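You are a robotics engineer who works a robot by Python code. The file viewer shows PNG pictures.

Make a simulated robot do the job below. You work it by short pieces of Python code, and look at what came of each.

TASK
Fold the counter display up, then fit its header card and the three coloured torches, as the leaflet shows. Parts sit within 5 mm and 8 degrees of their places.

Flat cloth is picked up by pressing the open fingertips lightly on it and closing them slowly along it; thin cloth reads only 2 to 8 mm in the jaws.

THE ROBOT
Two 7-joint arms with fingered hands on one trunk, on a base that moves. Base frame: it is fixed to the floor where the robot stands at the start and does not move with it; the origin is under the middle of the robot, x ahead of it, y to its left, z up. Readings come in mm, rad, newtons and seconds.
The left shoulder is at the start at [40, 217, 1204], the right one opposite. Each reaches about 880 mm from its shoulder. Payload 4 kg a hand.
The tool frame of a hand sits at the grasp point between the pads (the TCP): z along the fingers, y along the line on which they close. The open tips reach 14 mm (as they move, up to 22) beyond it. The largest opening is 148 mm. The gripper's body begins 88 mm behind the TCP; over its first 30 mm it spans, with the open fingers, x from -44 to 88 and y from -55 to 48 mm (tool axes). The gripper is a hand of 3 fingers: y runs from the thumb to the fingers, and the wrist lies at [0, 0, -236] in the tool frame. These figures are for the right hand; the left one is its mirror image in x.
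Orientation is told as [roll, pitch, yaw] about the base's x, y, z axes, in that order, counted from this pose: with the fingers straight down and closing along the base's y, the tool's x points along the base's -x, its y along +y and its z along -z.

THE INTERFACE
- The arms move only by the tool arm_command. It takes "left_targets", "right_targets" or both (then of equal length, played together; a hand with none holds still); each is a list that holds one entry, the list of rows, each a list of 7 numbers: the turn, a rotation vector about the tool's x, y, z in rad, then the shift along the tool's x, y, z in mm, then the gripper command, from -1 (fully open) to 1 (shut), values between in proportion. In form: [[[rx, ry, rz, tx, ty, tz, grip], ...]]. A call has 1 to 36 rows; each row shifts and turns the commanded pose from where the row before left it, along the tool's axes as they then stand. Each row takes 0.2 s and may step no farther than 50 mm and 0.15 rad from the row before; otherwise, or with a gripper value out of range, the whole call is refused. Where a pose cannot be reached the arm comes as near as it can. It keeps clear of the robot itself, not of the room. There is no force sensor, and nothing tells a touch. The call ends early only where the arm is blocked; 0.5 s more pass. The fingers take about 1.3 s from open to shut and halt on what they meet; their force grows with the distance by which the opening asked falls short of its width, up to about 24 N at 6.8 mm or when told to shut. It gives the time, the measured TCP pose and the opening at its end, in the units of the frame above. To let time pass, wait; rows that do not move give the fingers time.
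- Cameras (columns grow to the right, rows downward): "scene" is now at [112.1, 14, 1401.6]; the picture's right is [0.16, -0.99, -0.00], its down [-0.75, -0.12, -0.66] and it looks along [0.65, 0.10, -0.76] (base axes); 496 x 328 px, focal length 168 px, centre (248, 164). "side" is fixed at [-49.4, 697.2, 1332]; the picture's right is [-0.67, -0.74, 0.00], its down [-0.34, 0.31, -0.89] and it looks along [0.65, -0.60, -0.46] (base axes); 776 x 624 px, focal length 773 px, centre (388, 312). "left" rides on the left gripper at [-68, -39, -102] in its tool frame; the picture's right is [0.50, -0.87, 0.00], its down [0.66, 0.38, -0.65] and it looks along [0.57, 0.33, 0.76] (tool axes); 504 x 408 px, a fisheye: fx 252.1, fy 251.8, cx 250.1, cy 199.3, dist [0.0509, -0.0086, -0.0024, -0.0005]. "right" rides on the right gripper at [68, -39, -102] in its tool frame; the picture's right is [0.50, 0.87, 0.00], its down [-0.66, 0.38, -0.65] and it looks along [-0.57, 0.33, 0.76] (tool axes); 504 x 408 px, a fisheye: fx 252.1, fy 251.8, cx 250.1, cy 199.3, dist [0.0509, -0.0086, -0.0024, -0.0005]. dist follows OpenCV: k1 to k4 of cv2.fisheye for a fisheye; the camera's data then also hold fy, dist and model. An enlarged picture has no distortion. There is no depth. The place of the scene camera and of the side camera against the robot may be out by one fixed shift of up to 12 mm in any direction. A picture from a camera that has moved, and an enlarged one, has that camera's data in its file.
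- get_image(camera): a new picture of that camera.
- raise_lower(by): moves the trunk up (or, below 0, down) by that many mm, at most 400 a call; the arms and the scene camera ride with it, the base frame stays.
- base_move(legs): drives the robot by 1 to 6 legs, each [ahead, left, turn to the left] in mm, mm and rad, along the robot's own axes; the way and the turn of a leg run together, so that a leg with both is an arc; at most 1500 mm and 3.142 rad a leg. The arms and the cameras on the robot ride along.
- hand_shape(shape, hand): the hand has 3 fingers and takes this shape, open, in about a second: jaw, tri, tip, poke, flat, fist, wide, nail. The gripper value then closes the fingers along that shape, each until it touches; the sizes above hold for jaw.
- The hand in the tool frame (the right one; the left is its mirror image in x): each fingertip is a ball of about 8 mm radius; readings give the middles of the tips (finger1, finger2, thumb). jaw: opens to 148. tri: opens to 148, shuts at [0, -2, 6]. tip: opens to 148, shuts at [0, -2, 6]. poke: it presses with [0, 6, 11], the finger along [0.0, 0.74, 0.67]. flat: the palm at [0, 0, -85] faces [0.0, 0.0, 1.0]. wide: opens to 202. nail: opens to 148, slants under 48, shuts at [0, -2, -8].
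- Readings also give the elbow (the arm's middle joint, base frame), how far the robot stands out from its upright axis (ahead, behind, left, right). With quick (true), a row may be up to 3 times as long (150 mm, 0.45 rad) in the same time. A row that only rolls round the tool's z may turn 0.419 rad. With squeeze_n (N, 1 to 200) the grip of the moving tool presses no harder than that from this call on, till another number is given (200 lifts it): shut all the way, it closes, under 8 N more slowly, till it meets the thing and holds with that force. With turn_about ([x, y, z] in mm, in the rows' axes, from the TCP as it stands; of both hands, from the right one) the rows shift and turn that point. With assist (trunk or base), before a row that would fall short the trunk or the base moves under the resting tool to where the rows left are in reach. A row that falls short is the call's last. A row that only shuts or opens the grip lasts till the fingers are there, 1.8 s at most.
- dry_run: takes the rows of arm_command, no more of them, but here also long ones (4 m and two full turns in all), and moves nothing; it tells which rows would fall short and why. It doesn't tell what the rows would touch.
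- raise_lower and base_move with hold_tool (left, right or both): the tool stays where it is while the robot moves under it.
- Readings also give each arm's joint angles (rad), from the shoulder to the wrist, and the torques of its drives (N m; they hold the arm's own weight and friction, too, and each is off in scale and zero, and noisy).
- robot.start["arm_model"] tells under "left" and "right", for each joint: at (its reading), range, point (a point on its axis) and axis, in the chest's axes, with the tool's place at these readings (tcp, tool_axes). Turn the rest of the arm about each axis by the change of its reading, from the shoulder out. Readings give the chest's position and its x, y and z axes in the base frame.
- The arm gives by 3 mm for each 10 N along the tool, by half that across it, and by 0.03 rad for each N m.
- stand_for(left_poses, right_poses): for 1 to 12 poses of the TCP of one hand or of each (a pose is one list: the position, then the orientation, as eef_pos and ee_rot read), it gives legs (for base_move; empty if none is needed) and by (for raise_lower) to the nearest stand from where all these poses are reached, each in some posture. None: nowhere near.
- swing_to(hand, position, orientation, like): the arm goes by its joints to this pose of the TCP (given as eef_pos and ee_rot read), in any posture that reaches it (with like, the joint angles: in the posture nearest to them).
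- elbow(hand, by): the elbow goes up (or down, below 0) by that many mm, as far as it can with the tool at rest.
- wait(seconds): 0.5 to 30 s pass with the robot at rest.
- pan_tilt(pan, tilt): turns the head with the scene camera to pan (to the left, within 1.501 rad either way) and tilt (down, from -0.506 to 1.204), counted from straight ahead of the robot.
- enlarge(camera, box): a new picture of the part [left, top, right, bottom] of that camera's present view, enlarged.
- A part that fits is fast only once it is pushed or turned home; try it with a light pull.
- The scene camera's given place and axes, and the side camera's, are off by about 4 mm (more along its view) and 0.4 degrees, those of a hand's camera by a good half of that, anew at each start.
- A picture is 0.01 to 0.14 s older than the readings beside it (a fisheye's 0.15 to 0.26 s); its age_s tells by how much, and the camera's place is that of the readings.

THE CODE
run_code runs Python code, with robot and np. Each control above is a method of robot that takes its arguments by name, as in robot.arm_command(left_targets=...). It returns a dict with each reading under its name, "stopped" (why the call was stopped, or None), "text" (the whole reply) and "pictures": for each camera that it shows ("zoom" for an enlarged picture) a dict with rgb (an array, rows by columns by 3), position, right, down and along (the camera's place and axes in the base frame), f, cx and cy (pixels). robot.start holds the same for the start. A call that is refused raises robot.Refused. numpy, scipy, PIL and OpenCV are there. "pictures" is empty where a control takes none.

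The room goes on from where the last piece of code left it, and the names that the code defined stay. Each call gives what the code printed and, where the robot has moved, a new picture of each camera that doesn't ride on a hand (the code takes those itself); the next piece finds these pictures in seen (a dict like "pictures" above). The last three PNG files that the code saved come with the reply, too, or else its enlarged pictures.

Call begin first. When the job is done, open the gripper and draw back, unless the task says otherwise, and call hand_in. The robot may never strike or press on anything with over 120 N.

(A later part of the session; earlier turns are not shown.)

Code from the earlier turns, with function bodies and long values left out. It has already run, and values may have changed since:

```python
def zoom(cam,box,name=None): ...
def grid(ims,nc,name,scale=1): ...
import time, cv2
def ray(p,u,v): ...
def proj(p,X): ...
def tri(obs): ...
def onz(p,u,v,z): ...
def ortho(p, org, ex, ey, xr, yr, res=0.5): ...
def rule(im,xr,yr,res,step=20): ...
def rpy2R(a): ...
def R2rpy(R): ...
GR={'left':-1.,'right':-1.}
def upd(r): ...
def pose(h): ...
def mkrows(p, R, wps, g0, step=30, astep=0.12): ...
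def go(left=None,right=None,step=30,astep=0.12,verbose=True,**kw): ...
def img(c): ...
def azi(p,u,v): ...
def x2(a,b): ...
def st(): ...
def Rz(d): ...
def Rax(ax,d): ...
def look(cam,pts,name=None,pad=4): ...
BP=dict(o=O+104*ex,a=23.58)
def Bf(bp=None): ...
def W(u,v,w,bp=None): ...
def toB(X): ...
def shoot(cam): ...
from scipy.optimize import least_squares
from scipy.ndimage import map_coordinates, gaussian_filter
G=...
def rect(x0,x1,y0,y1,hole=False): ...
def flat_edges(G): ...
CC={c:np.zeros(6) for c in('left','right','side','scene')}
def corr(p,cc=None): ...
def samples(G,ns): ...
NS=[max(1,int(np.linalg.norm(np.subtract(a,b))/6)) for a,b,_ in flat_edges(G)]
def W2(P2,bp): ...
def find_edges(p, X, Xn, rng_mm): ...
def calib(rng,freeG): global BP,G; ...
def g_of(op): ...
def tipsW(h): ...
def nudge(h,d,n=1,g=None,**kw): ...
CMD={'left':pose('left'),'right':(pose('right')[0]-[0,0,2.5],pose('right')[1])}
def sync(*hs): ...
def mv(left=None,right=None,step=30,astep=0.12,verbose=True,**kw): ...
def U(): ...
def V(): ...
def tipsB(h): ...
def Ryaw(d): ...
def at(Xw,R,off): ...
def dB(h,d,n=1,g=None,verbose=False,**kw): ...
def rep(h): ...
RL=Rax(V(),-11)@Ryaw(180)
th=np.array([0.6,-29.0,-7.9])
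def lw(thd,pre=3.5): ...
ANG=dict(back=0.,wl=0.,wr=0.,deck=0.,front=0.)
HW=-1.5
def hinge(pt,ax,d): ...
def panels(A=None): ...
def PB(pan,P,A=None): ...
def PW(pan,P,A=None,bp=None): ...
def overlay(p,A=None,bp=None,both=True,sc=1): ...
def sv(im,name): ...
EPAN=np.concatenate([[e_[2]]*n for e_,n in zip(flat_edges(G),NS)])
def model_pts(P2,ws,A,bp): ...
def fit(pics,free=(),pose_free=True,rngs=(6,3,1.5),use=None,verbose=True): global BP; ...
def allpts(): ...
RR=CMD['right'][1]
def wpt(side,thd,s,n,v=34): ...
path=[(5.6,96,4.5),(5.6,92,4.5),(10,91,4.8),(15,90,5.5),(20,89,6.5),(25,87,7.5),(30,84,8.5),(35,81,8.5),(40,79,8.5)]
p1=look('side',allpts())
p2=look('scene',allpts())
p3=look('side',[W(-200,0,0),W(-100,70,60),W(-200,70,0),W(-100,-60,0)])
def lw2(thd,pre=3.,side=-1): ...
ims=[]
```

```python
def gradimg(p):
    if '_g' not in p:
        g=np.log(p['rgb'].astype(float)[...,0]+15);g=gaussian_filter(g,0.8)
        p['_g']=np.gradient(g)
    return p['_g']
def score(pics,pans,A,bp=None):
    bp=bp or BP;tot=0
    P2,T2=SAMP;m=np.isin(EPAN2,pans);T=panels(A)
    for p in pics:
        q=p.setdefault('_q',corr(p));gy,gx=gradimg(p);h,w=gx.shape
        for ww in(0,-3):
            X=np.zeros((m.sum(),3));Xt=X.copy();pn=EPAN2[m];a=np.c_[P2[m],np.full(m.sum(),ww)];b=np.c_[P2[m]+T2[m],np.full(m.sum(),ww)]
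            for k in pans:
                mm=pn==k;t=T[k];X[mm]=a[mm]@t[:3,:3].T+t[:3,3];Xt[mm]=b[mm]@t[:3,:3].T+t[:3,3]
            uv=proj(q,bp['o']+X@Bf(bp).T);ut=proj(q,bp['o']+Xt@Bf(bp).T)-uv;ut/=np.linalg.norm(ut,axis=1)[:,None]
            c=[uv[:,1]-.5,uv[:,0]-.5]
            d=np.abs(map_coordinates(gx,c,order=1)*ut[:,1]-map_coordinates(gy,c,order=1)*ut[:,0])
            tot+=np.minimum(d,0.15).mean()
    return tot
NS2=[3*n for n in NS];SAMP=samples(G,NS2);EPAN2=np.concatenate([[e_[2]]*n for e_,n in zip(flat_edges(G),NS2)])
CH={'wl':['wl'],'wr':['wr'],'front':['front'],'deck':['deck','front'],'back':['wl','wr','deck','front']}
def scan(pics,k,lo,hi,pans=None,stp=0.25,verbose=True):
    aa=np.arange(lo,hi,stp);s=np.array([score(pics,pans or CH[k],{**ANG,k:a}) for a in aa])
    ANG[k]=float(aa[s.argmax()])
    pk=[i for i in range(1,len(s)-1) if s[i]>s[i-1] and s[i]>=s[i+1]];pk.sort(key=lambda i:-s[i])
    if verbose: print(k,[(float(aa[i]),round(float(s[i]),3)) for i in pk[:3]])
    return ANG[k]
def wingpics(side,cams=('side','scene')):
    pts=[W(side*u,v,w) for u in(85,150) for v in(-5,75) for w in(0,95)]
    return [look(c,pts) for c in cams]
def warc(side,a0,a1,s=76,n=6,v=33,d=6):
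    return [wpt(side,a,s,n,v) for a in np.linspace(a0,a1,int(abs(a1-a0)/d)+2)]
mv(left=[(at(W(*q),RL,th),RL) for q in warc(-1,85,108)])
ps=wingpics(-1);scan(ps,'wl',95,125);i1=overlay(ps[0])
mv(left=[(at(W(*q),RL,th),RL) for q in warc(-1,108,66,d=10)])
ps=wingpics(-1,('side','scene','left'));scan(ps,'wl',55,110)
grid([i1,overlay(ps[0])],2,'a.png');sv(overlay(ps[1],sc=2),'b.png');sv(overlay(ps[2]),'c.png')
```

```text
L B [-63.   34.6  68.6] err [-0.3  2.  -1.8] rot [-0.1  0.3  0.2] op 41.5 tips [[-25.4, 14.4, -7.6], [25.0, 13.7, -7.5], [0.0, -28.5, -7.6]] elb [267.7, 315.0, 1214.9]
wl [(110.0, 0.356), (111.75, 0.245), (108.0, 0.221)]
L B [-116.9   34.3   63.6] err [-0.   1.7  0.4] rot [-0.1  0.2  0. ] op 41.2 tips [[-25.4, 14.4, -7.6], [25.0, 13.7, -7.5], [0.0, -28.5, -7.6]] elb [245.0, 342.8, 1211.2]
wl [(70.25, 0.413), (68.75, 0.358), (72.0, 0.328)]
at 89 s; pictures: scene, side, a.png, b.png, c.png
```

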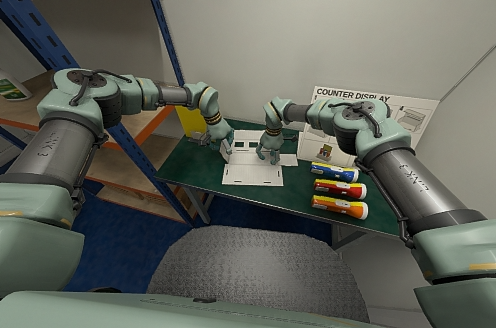

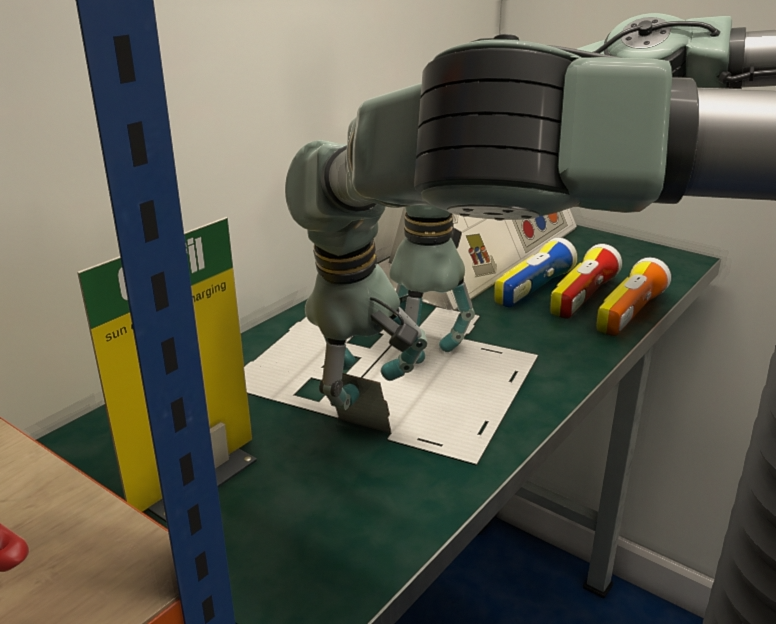

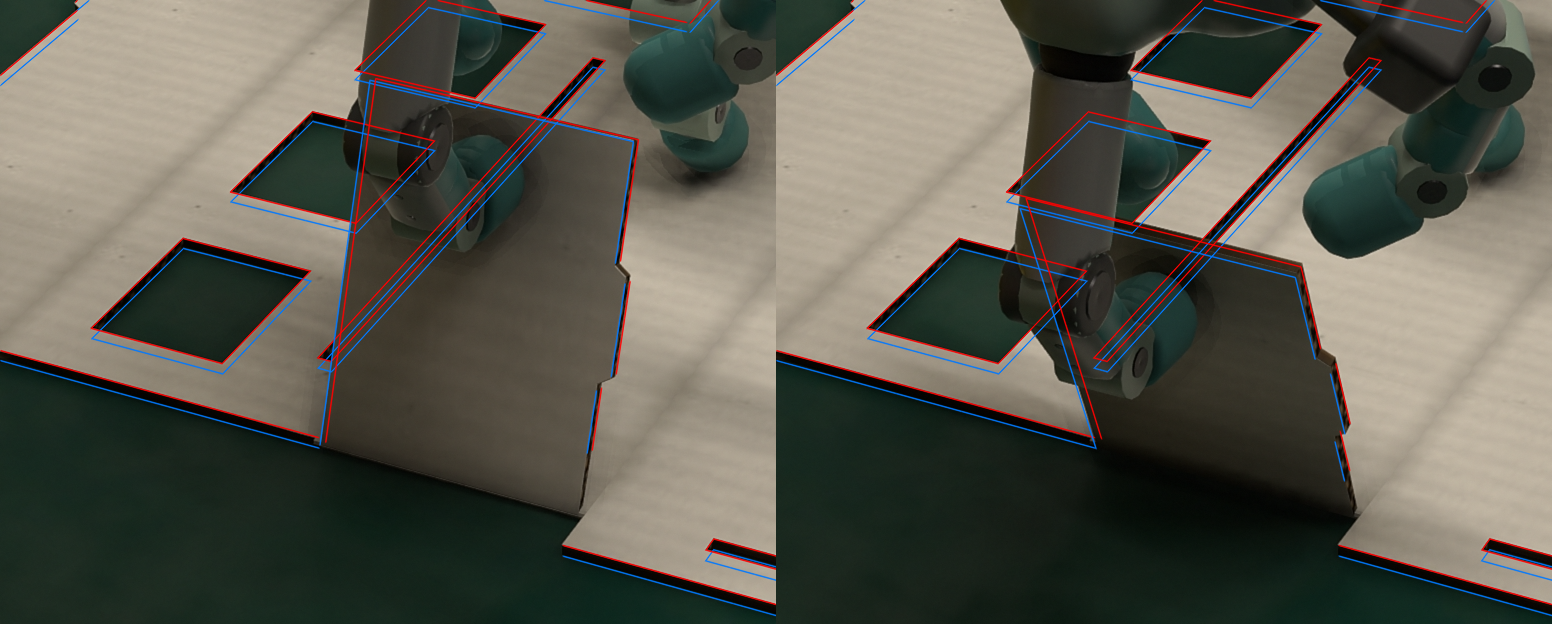

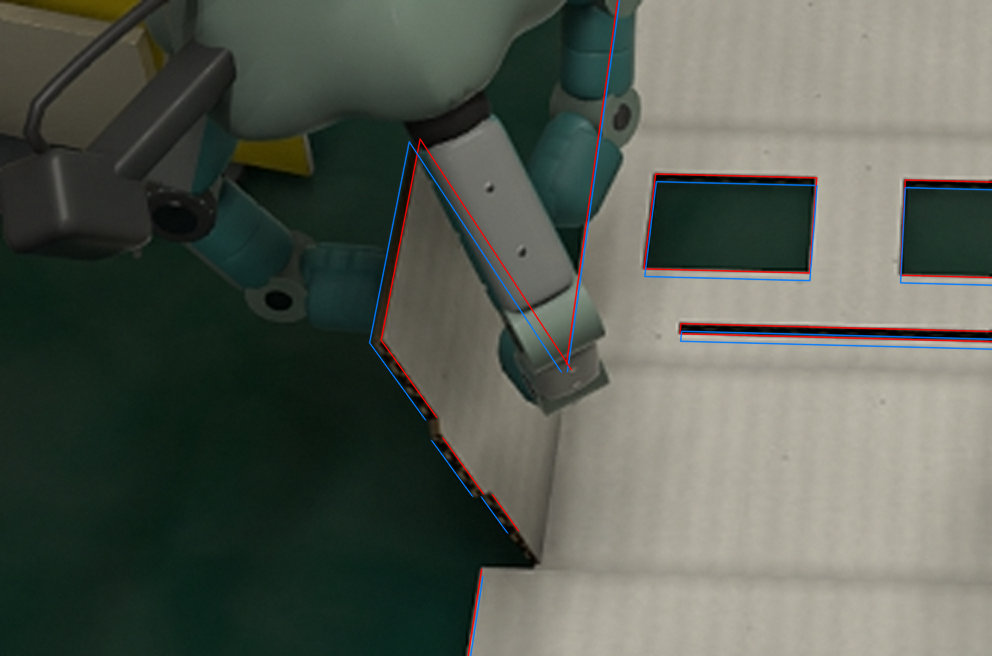

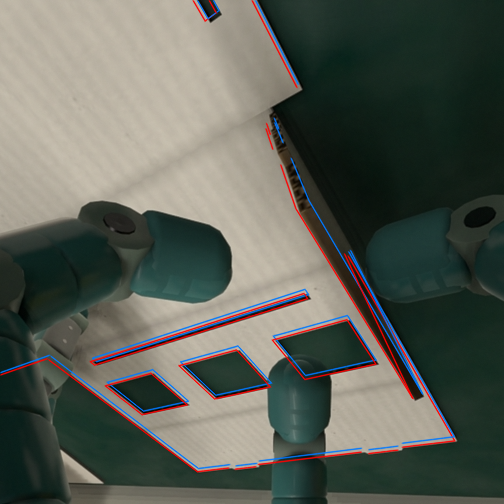

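```python
mv(left=[(at(W(*q),RL,th),RL) for q in warc(-1,66,58,d=10)],verbose=False)
ps=wingpics(-1);scan(ps,'wl',55,80)
def overfold(h,side,R,off,a_from,a_to,a_back,meas=True):
    k='wl' if side<0 else 'wr'
    mv(**{h:[(at(W(*q),R,off),R) for q in warc(side,a_from,a_to)]},verbose=False)
    ps=wingpics(side);print('over',end=' ');scan(ps,k,a_to-6,a_to+8);i1=overlay(ps[0])
    mv(**{h:[(at(W(*q),R,off),R) for q in warc(side,a_to,a_back,d=10)]},verbose=False)
    ps=wingpics(side);print('rest',end=' ');scan(ps,k,a_back-2,a_back+28)
    return i1,ps
i1,ps=overfold('left',-1,RL,th,58,123,70)
grid([i1,overlay(ps[0])],2,'a.png');sv(overlay(ps[1],sc=2),'b.png')
upd(robot.wait(seconds=5));ps=wingpics(-1);scan(ps,'wl',70,100)
```

```text
wl [(71.0, 0.255), (72.5, 0.191), (69.25, 0.172)]
over wl [(126.25, 0.347), (124.25, 0.271)]
rest wl [(88.0, 0.246), (87.25, 0.234), (89.75, 0.195)]
wl [(87.25, 0.239), (88.0, 0.235), (89.75, 0.193)]
at 101 s; pictures: scene, side, a.png, b.png
```

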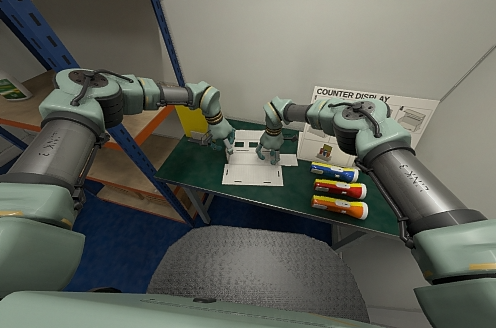

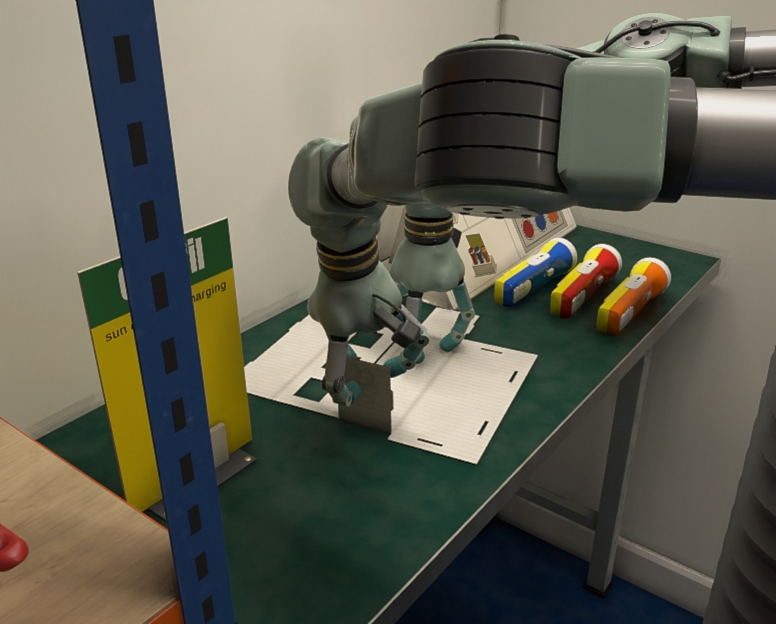

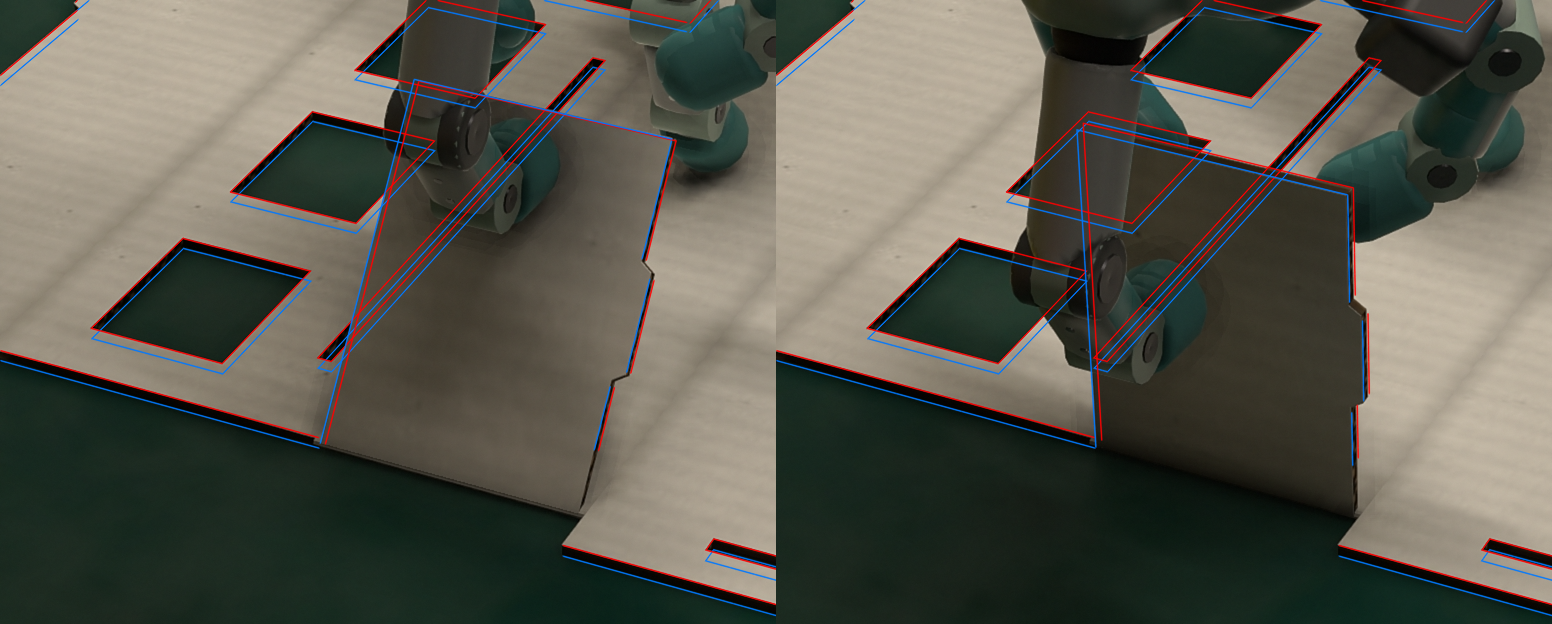

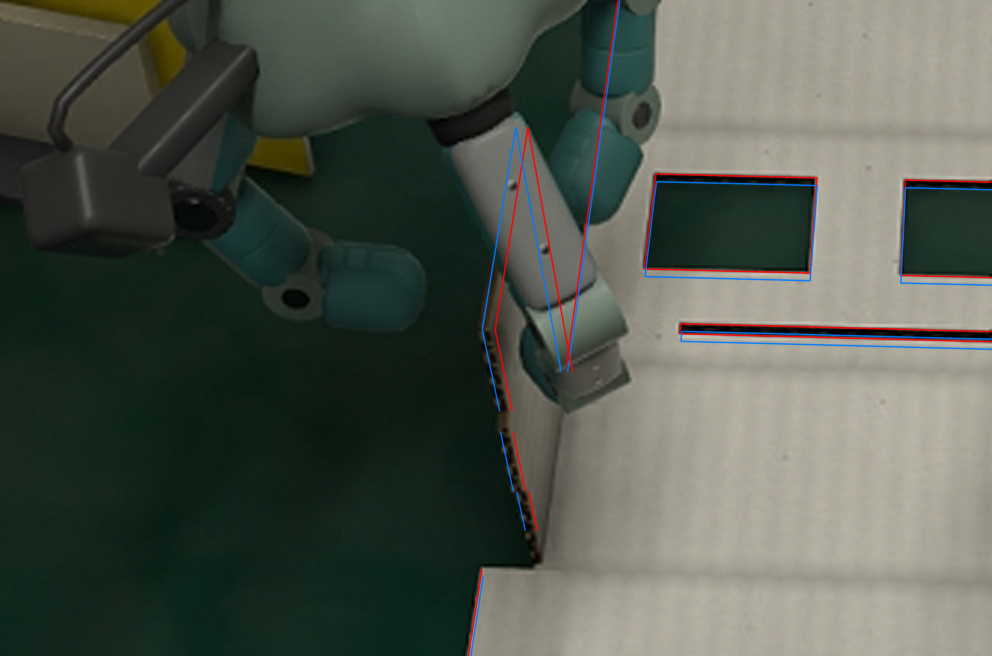

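```python
i1,ps=overfold('left',-1,RL,th,70,125,76)
grid([i1,overlay(ps[0])],2,'a.png');sv(overlay(ps[1],sc=2),'b.png')
for p in ps: scan([p],'wl',84,96,stp=0.1)
```

```text
over wl [(126.75, 0.351), (125.0, 0.272), (121.0, 0.157)]
rest wl [(92.25, 0.272), (91.75, 0.267), (90.5, 0.217)]
wl [(92.29999999999953, 0.176), (91.69999999999956, 0.143), (93.99999999999943, 0.118)]
wl [(91.39999999999958, 0.132), (89.89999999999966, 0.106), (93.39999999999947, 0.101)]
at 105 s; pictures: scene, side, a.png, b.png
```

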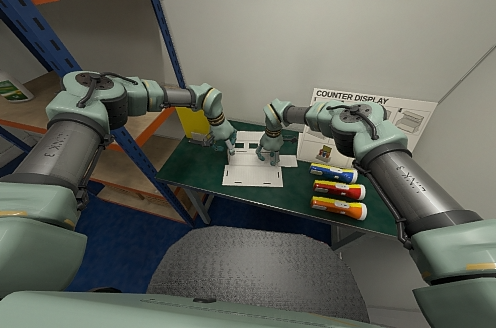

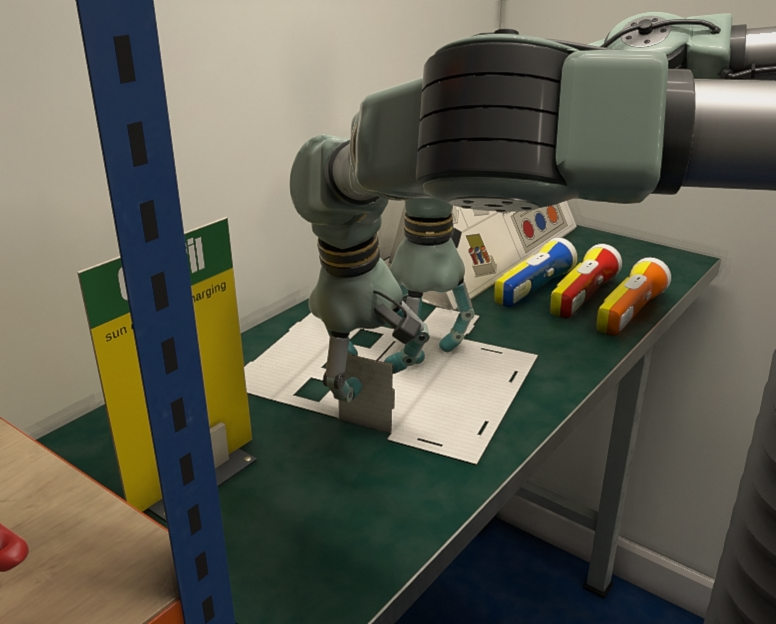

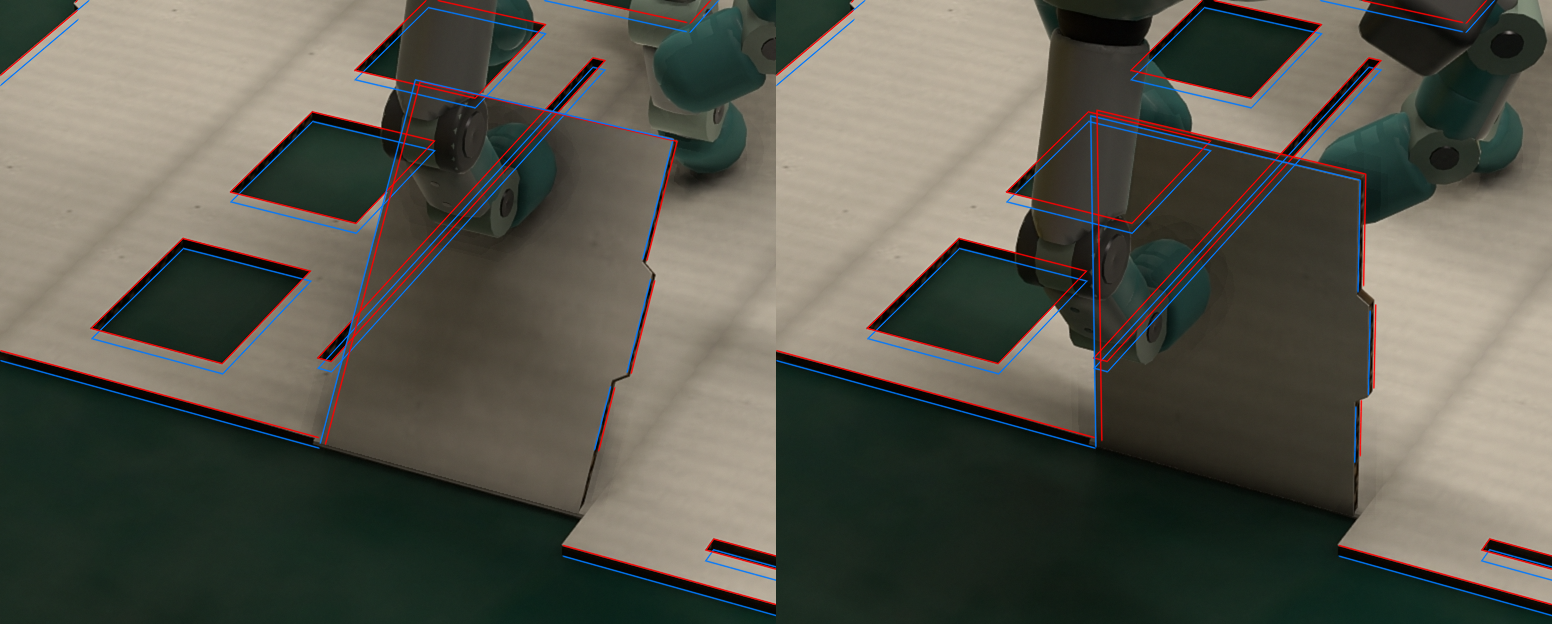

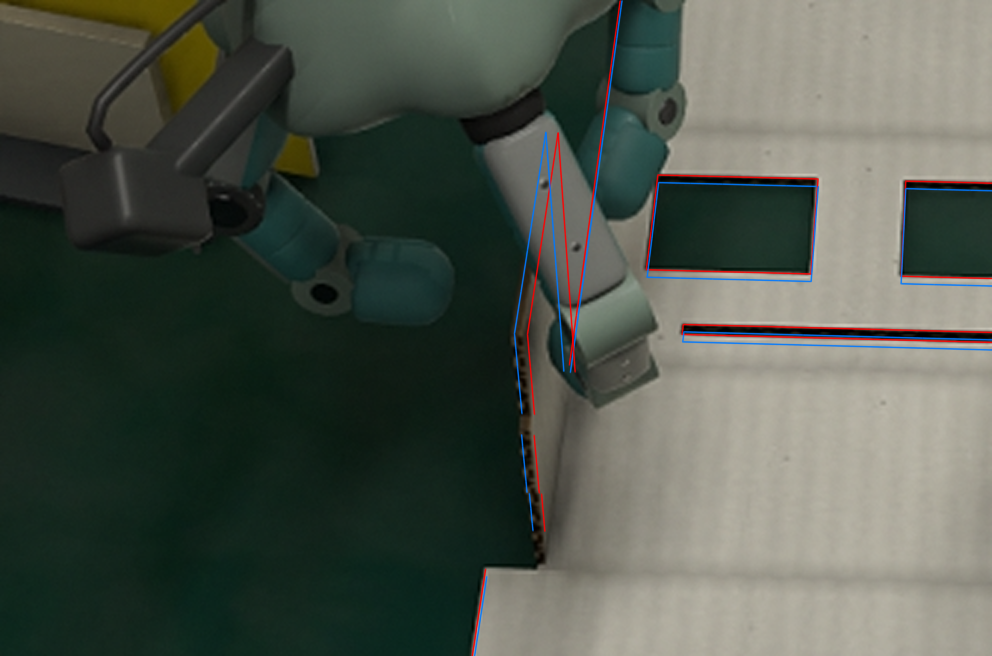

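```python
def refine(p,use=None,rngs=(3,1.5)):
    # per-picture small camera correction against the model
    P2,T2=samples(G,NS);N2=np.c_[T2[:,1],-T2[:,0]]
    p.setdefault('_o',{k:p[k] for k in('position','right','down','along')})
    for rng in rngs:
        cpos=corr(p)['position']
        X0=model_pts(P2,np.zeros(len(P2)),ANG,BP);X1=model_pts(P2,np.ones(len(P2)),ANG,BP)
        ws=np.where(((cpos-X0)*(X1-X0)).sum(1)>0,0.,-3.);X=model_pts(P2,ws,ANG,BP)
        idx,obs,n,sc=find_edges(p,(X,model_pts(P2+T2,ws,ANG,BP)),model_pts(P2+N2,ws,ANG,BP),rng)
        if use is not None and len(idx):
            m=np.isin(EPAN[idx],use);idx,obs,n=idx[m],obs[m],n[m]
        if len(idx)<8: return p
        scl=p['f']/np.linalg.norm(X[idx]-cpos,axis=1)
        f=lambda x:np.r_[((proj(corr(p,CC[p['cam']]+x),X[idx])-obs)*n).sum(1)/scl,x/np.array([1,1,1,3,3,3])*0.3]
        s=least_squares(f,np.zeros(6),loss='cauchy',f_scale=0.3)
        q=corr(p,s.x)
        for k in('position','right','down','along'): p[k]=q[k]
    p.pop('_q',None)
    return p
def measwing(side,cams=('side','scene'),lo=84,hi=97,show=None):
    k='wl' if side<0 else 'wr'
    pts=[W(side*u,v,w) for u in(60,135) for v in(-70,110) for w in(0,)]+[W(side*110,v,92) for v in(0,70)]
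    ps=[refine(look(c,pts),['base','deck','front']) for c in cams]
    out=[scan([p],k,lo,hi,stp=0.15,verbose=False) for p in ps]
    print(k,np.round(out,2));scan(ps,k,lo,hi,stp=0.15,verbose=False)
    if show: grid([cv2.resize(overlay(p,sc=2),(776,624)) for p in ps],2,show)
    return ps
ps=measwing(-1,show='a.png')
fo=np.array([0,14,-7.5])
for a in(84,72):
    mv(left=[(at(W(*wpt(-1,a,76,-7,33)),RL,fo),RL,None,4)],verbose=False)
    measwing(-1,lo=a-8,hi=a+8)
    mv(left=[(at(W(*wpt(-1,100,76,-7,33)),RL,fo),RL,None,5)],verbose=False)
    ps=measwing(-1,show='b.png')
```

```text
wl [92.4 91.5]
wl [82.  81.2]
wl [84. 84.]
wl [70.3 69.7]
wl [84.  84.5]
at 111 s; pictures: scene, side, a.png, b.png
```

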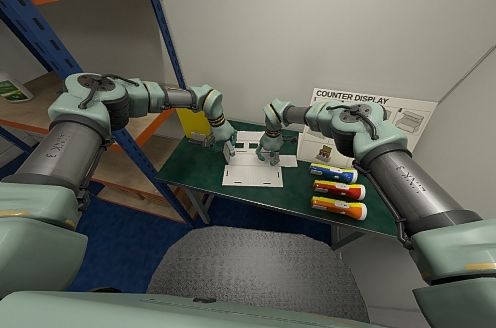

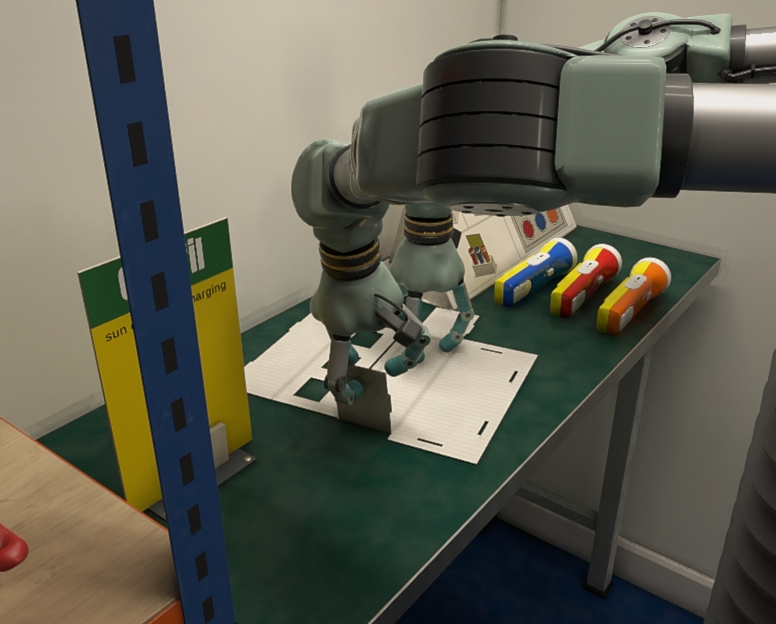

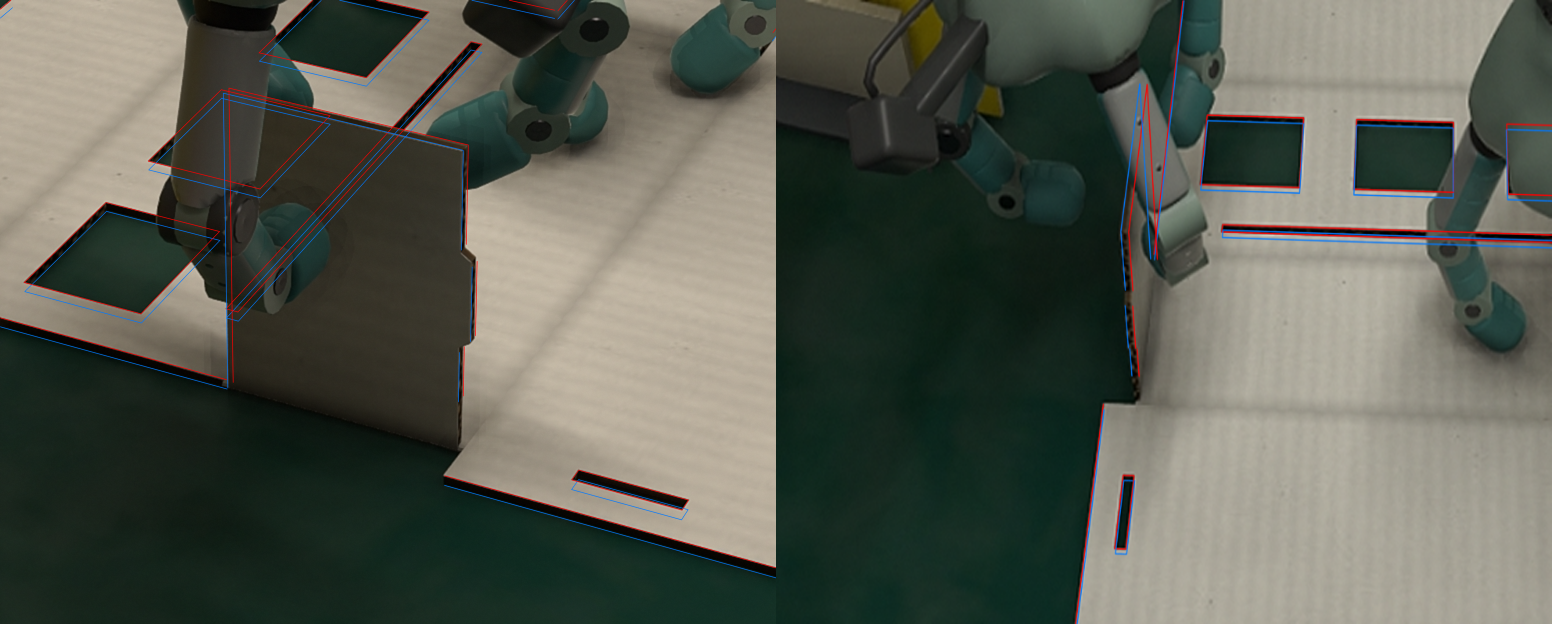

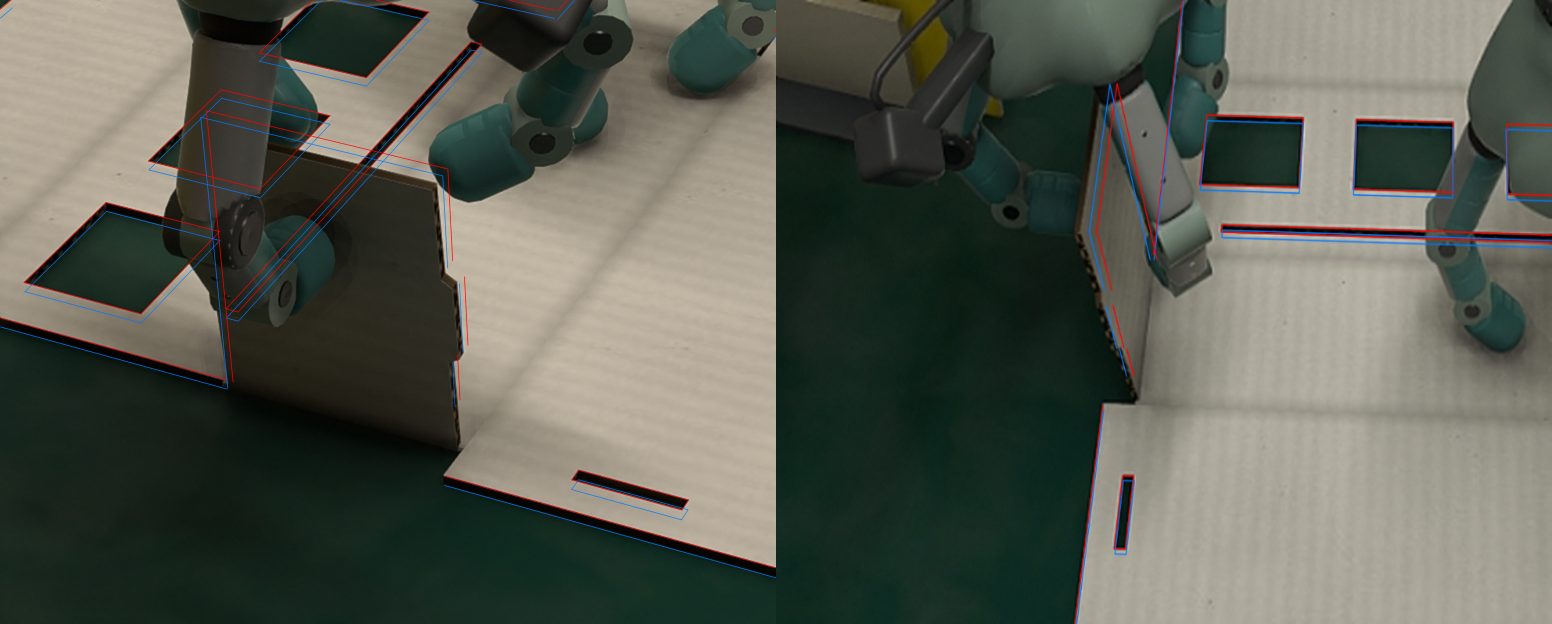

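```python
for a in(83,85,86.3):
    mv(left=[(at(W(*wpt(-1,a,76,6,33)),RL,th),RL,None,4)],verbose=False)
    measwing(-1,lo=a-5,hi=a+8)
    if ANG['wl']>89.2: break
mv(left=[(at(W(*wpt(-1,78,76,6,33)),RL,th),RL,None,4)],verbose=False)
ps=measwing(-1,('side','scene','left','right'),show='b.png')
```

```text
wl [84.  83.8]
wl [85.7 85.7]
wl [86. 86.]
wl [86.5 85.8 86.2 96.9]
at 116 s; pictures: scene, side, b.png
```

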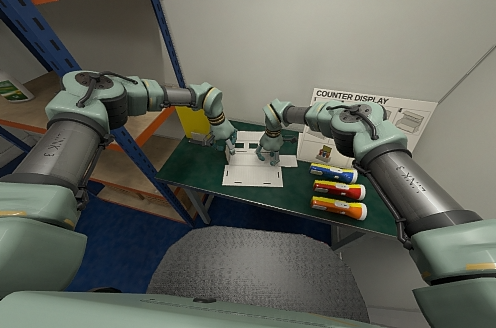

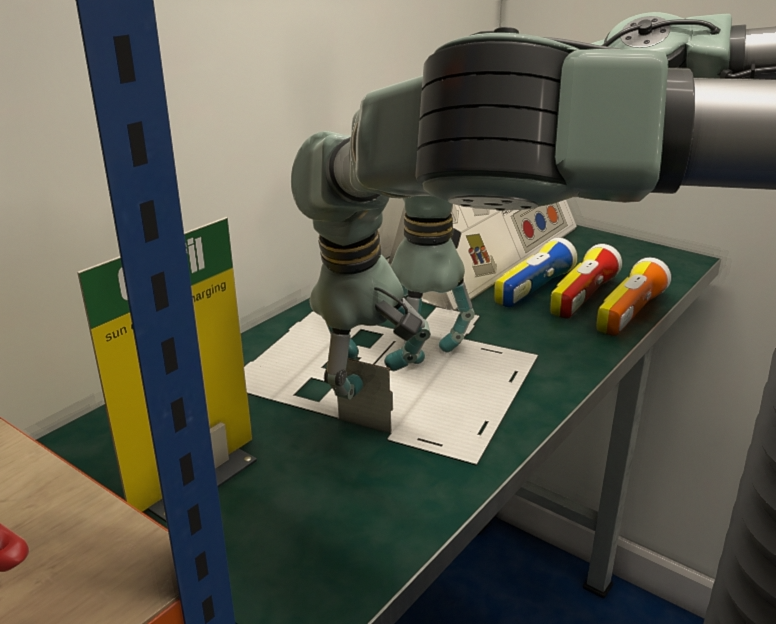

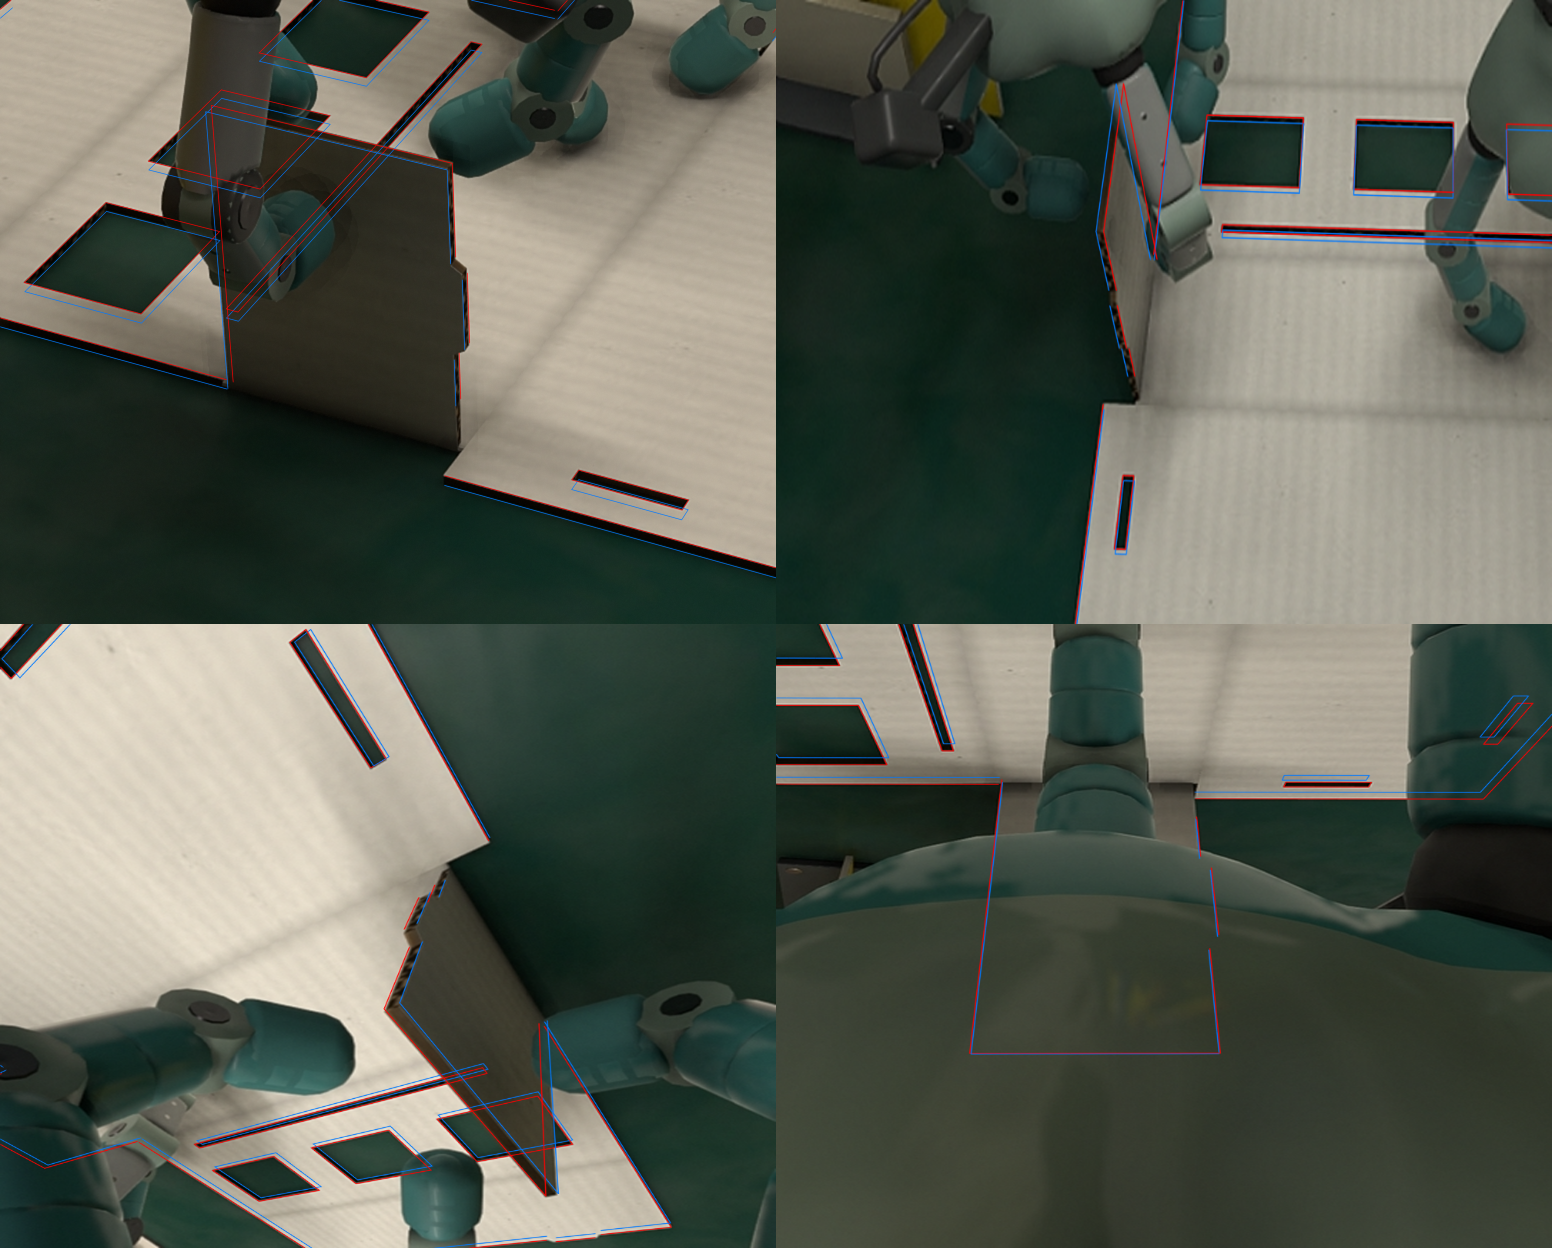

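```python
def trim(h,side,R,off,a,goal=89.6,n=6,v=33):
    k='wl' if side<0 else 'wr'
    for i in range(12):
        mv(**{h:[(at(W(*wpt(side,a,76,n,v)),R,off),R,None,4)]},verbose=False)
        print(round(a,1),end=' ');measwing(side,('side','scene',h),lo=80,hi=96)
        if ANG[k]>goal: break
        a+=min(2.,max(0.4,(90-ANG[k])*0.5))
trim('left',-1,RL,th,86.5)
mv(left=[(at(W(*wpt(-1,80,76,6,33)),RL,th),RL,None,4)],verbose=False)
ps=measwing(-1,('side','scene','left'),show='b.png')
```

```text
86.5 wl [86.3 86.5 86.5]
88.3 wl [89.3 88.7 89. ]
88.8 wl [89.2 89.2 89.3]
89.3 wl [89.3 89.3 89.8]
wl [90.  89.4 89.7]
at 122 s; pictures: scene, side, b.png
```

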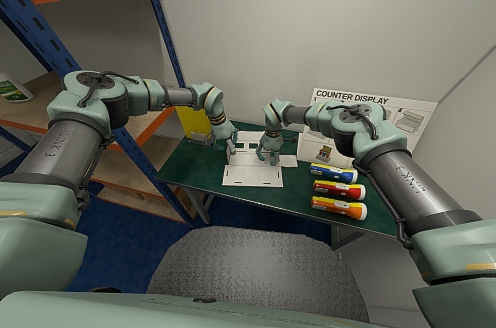

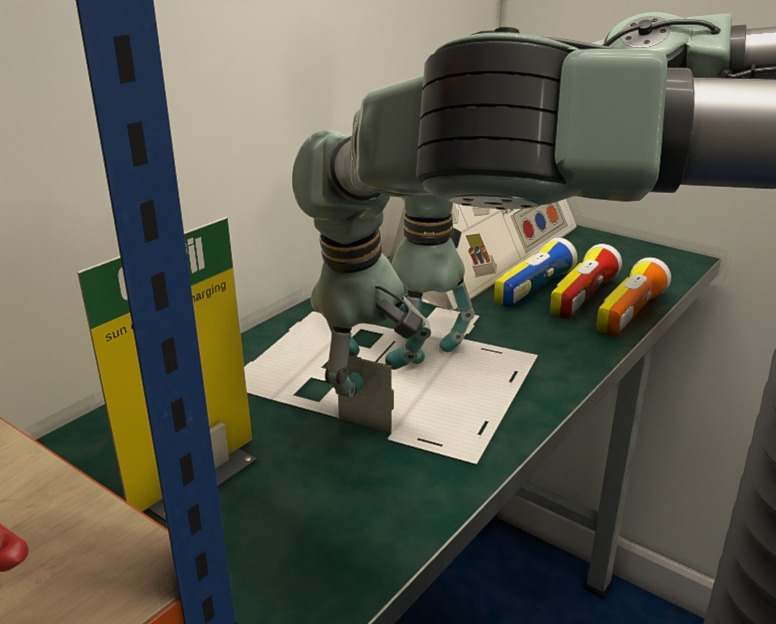

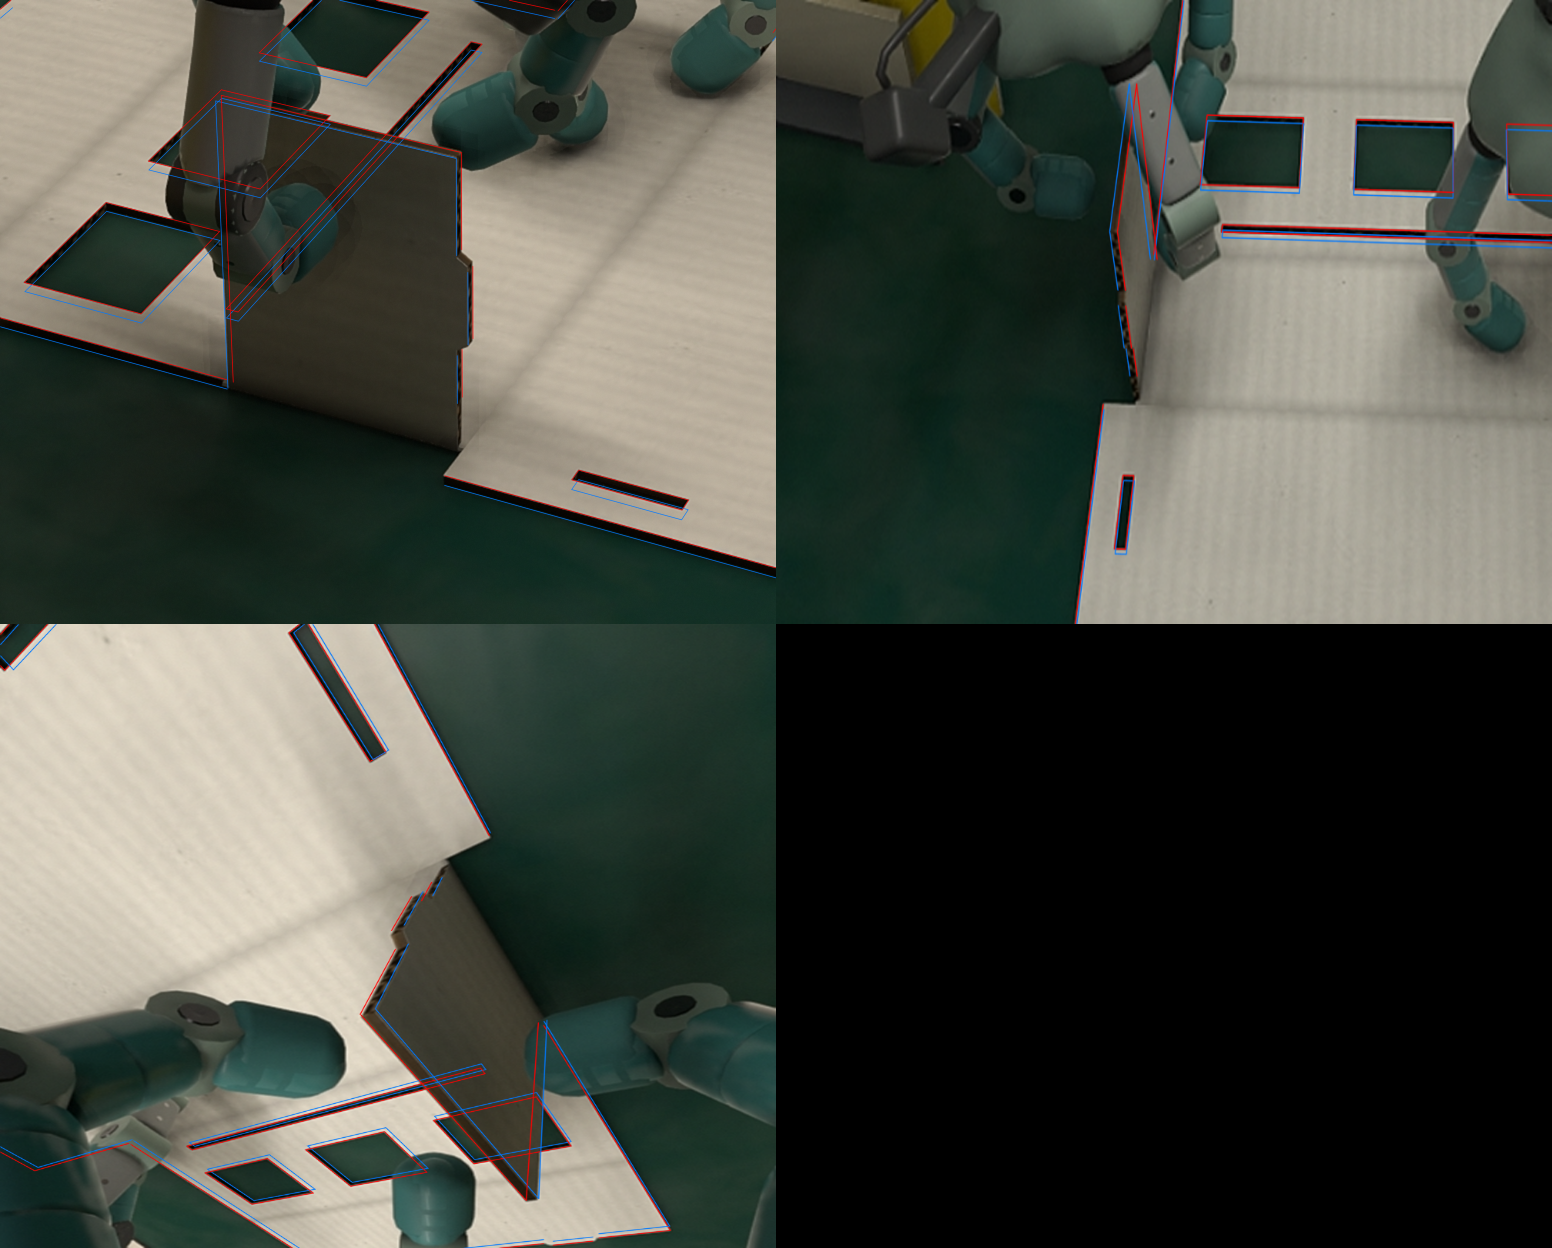

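```python
dB('left',[0,0,45],3)
mv(left=[(W(-100,-55,120),Ryaw(180))],verbose=False)
upd(robot.hand_shape(shape='jaw',hand='left'));GR['left']=-1
mv(left=[(None,None,g_of(36))],verbose=False)
mv(left=[(W(-60,-58,60),Ryaw(180)),(W(-60,-58,22),Ryaw(180),None,3)])
mv(left=[(W(-60,-58,11),Ryaw(180),None,3)]);rep('left');rep('right')
print(onz(corr({**seen['scene'],'cam':'scene'}),156,178,801.5),onz(corr({**seen['scene'],'cam':'scene'}),426,243,801.5))
for u,v in((370,622),(718,260)): print(onz(corr({**seen['side'],'cam':'side'}),u,v,801.5))
```

```text
L B [-61.5 -56.4  20.7] err [-1.5  1.6 -1.3] rot [-0.   0.1  0.1] op 35.6 tips [[-22.5, 12.7, 5.6], [22.0, 11.9, 5.8], [0.2, -26.0, 5.9]] elb [276.9, 305.4, 1216.0]
L B [-60.6 -55.1  12.7] err [-0.6  2.9  1.7] rot [0.1 0.1 0.1] op 36.1 tips [[-22.5, 12.7, 5.6], [21.1, 13.1, 6.2], [0.2, -26.0, 5.9]] elb [275.5, 304.8, 1209.6]
cmd [-60. -58.  11.] B [-60.6 -55.1  12.7] tipz [7.1 6.6 6.9] [[-22.5, 12.7, 5.6], [21.1, 13.1, 6.2], [0.2, -26.0, 5.9]] [14.7 -0.6  4.8 -0.5]
cmd [70.1 35.2 10. ] B [71.3 35.6 13.5] tipz [6.9 7.7 7.3] [[23.1, 12.8, 6.6], [-22.8, 12.9, 5.9], [0.2, -26.8, 6.2]] [15.6 -1.8  2.7 -0.5]
[294.6 463.1 801.5] [ 478.3 -535.1  801.5]
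[305.8 405.  801.5]
[ 474.3 -524.8  801.5]
at 130 s; pictures: scene, side
```

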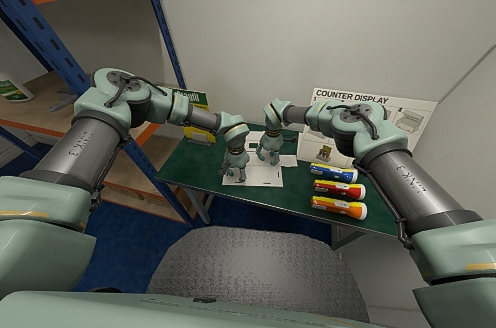

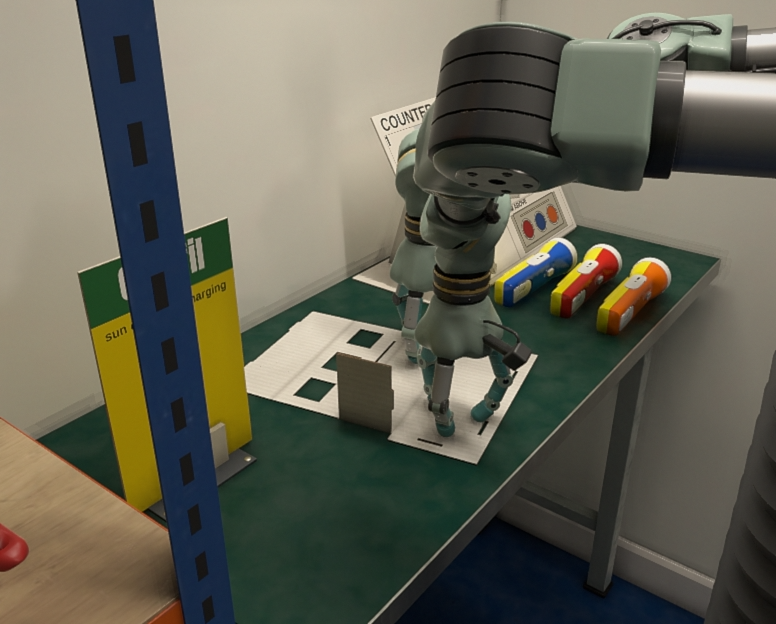

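```python
def slide(o1,a1,n=8,hands=('left','right')):
    global BP
    o0=BP['o'].copy();a0=BP['a'];w={}
    for h in hands:
        p,R=CMD[h];w[h]=[]
        for t in np.arange(1,n+1)/n:
            Q=Rz((a1-a0)*t);w[h].append((o0+(o1-o0)*t+Q@(p-o0),Q@R))
    BP=dict(o=np.array(o1,float),a=a1)
    mv(**w)
slide(BP['o']+[-12,22,0],BP['a']-2,4)
slide(np.array([490,160,BP['o'][2]]),13.,10)
p1=look('side',allpts());p2=look('scene',allpts())
fit([p1,p2],use=['base','deck','front','wr'],rngs=(10,5,2))
sv(overlay(p1),'a.png');sv(overlay(p2,sc=2),'b.png')
```

```text
L B [-57.4 -54.7  12.8] err [2.6 3.3 1.8] rot [ 0.  -0.3  0.2] op 37.8 tips [[-22.2, 11.2, 6.1], [21.6, 14.3, 6.1], [0.2, -26.0, 5.9]] elb [265.4, 317.5, 1212.2]
R B [74.4 34.7 14.2] err [ 4.3 -0.4  4.2] rot [ 0.4  0.  -0.1] op 35.2 tips [[22.3, 11.0, 6.3], [-21.8, 13.5, 6.1], [0.2, -26.8, 6.2]] elb [438.5, -143.4, 1162.9]
L B [-58.7 -53.4  12.7] err [1.3 4.6 1.7] rot [ 0.2 -0.5  0.3] op 35.0 tips [[-22.2, 11.2, 6.1], [22.0, 13.3, 6.5], [0.2, -26.0, 5.9]] elb [239.0, 350.7, 1213.8]
R B [73.2 34.1 13.3] err [ 3.  -1.   3.3] rot [0.2 0.  0. ] op 36.7 tips [[21.9, 12.0, 6.1], [-22.7, 13.2, 6.4], [0.2, -26.8, 6.2]] elb [437.5, -138.5, 1174.1]
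fit [499.3 158.8 804.6] 12.81 {'back': 0.0, 'wl': 89.6, 'wr': 0.0, 'deck': 0.0, 'front': 0.0} [(14, 0.38), (23, 0.84)] {'base': 10, 'wl': 0, 'wr': 0, 'deck': 22, 'front': 5}
at 134 s; pictures: scene, side, a.png, b.png
```

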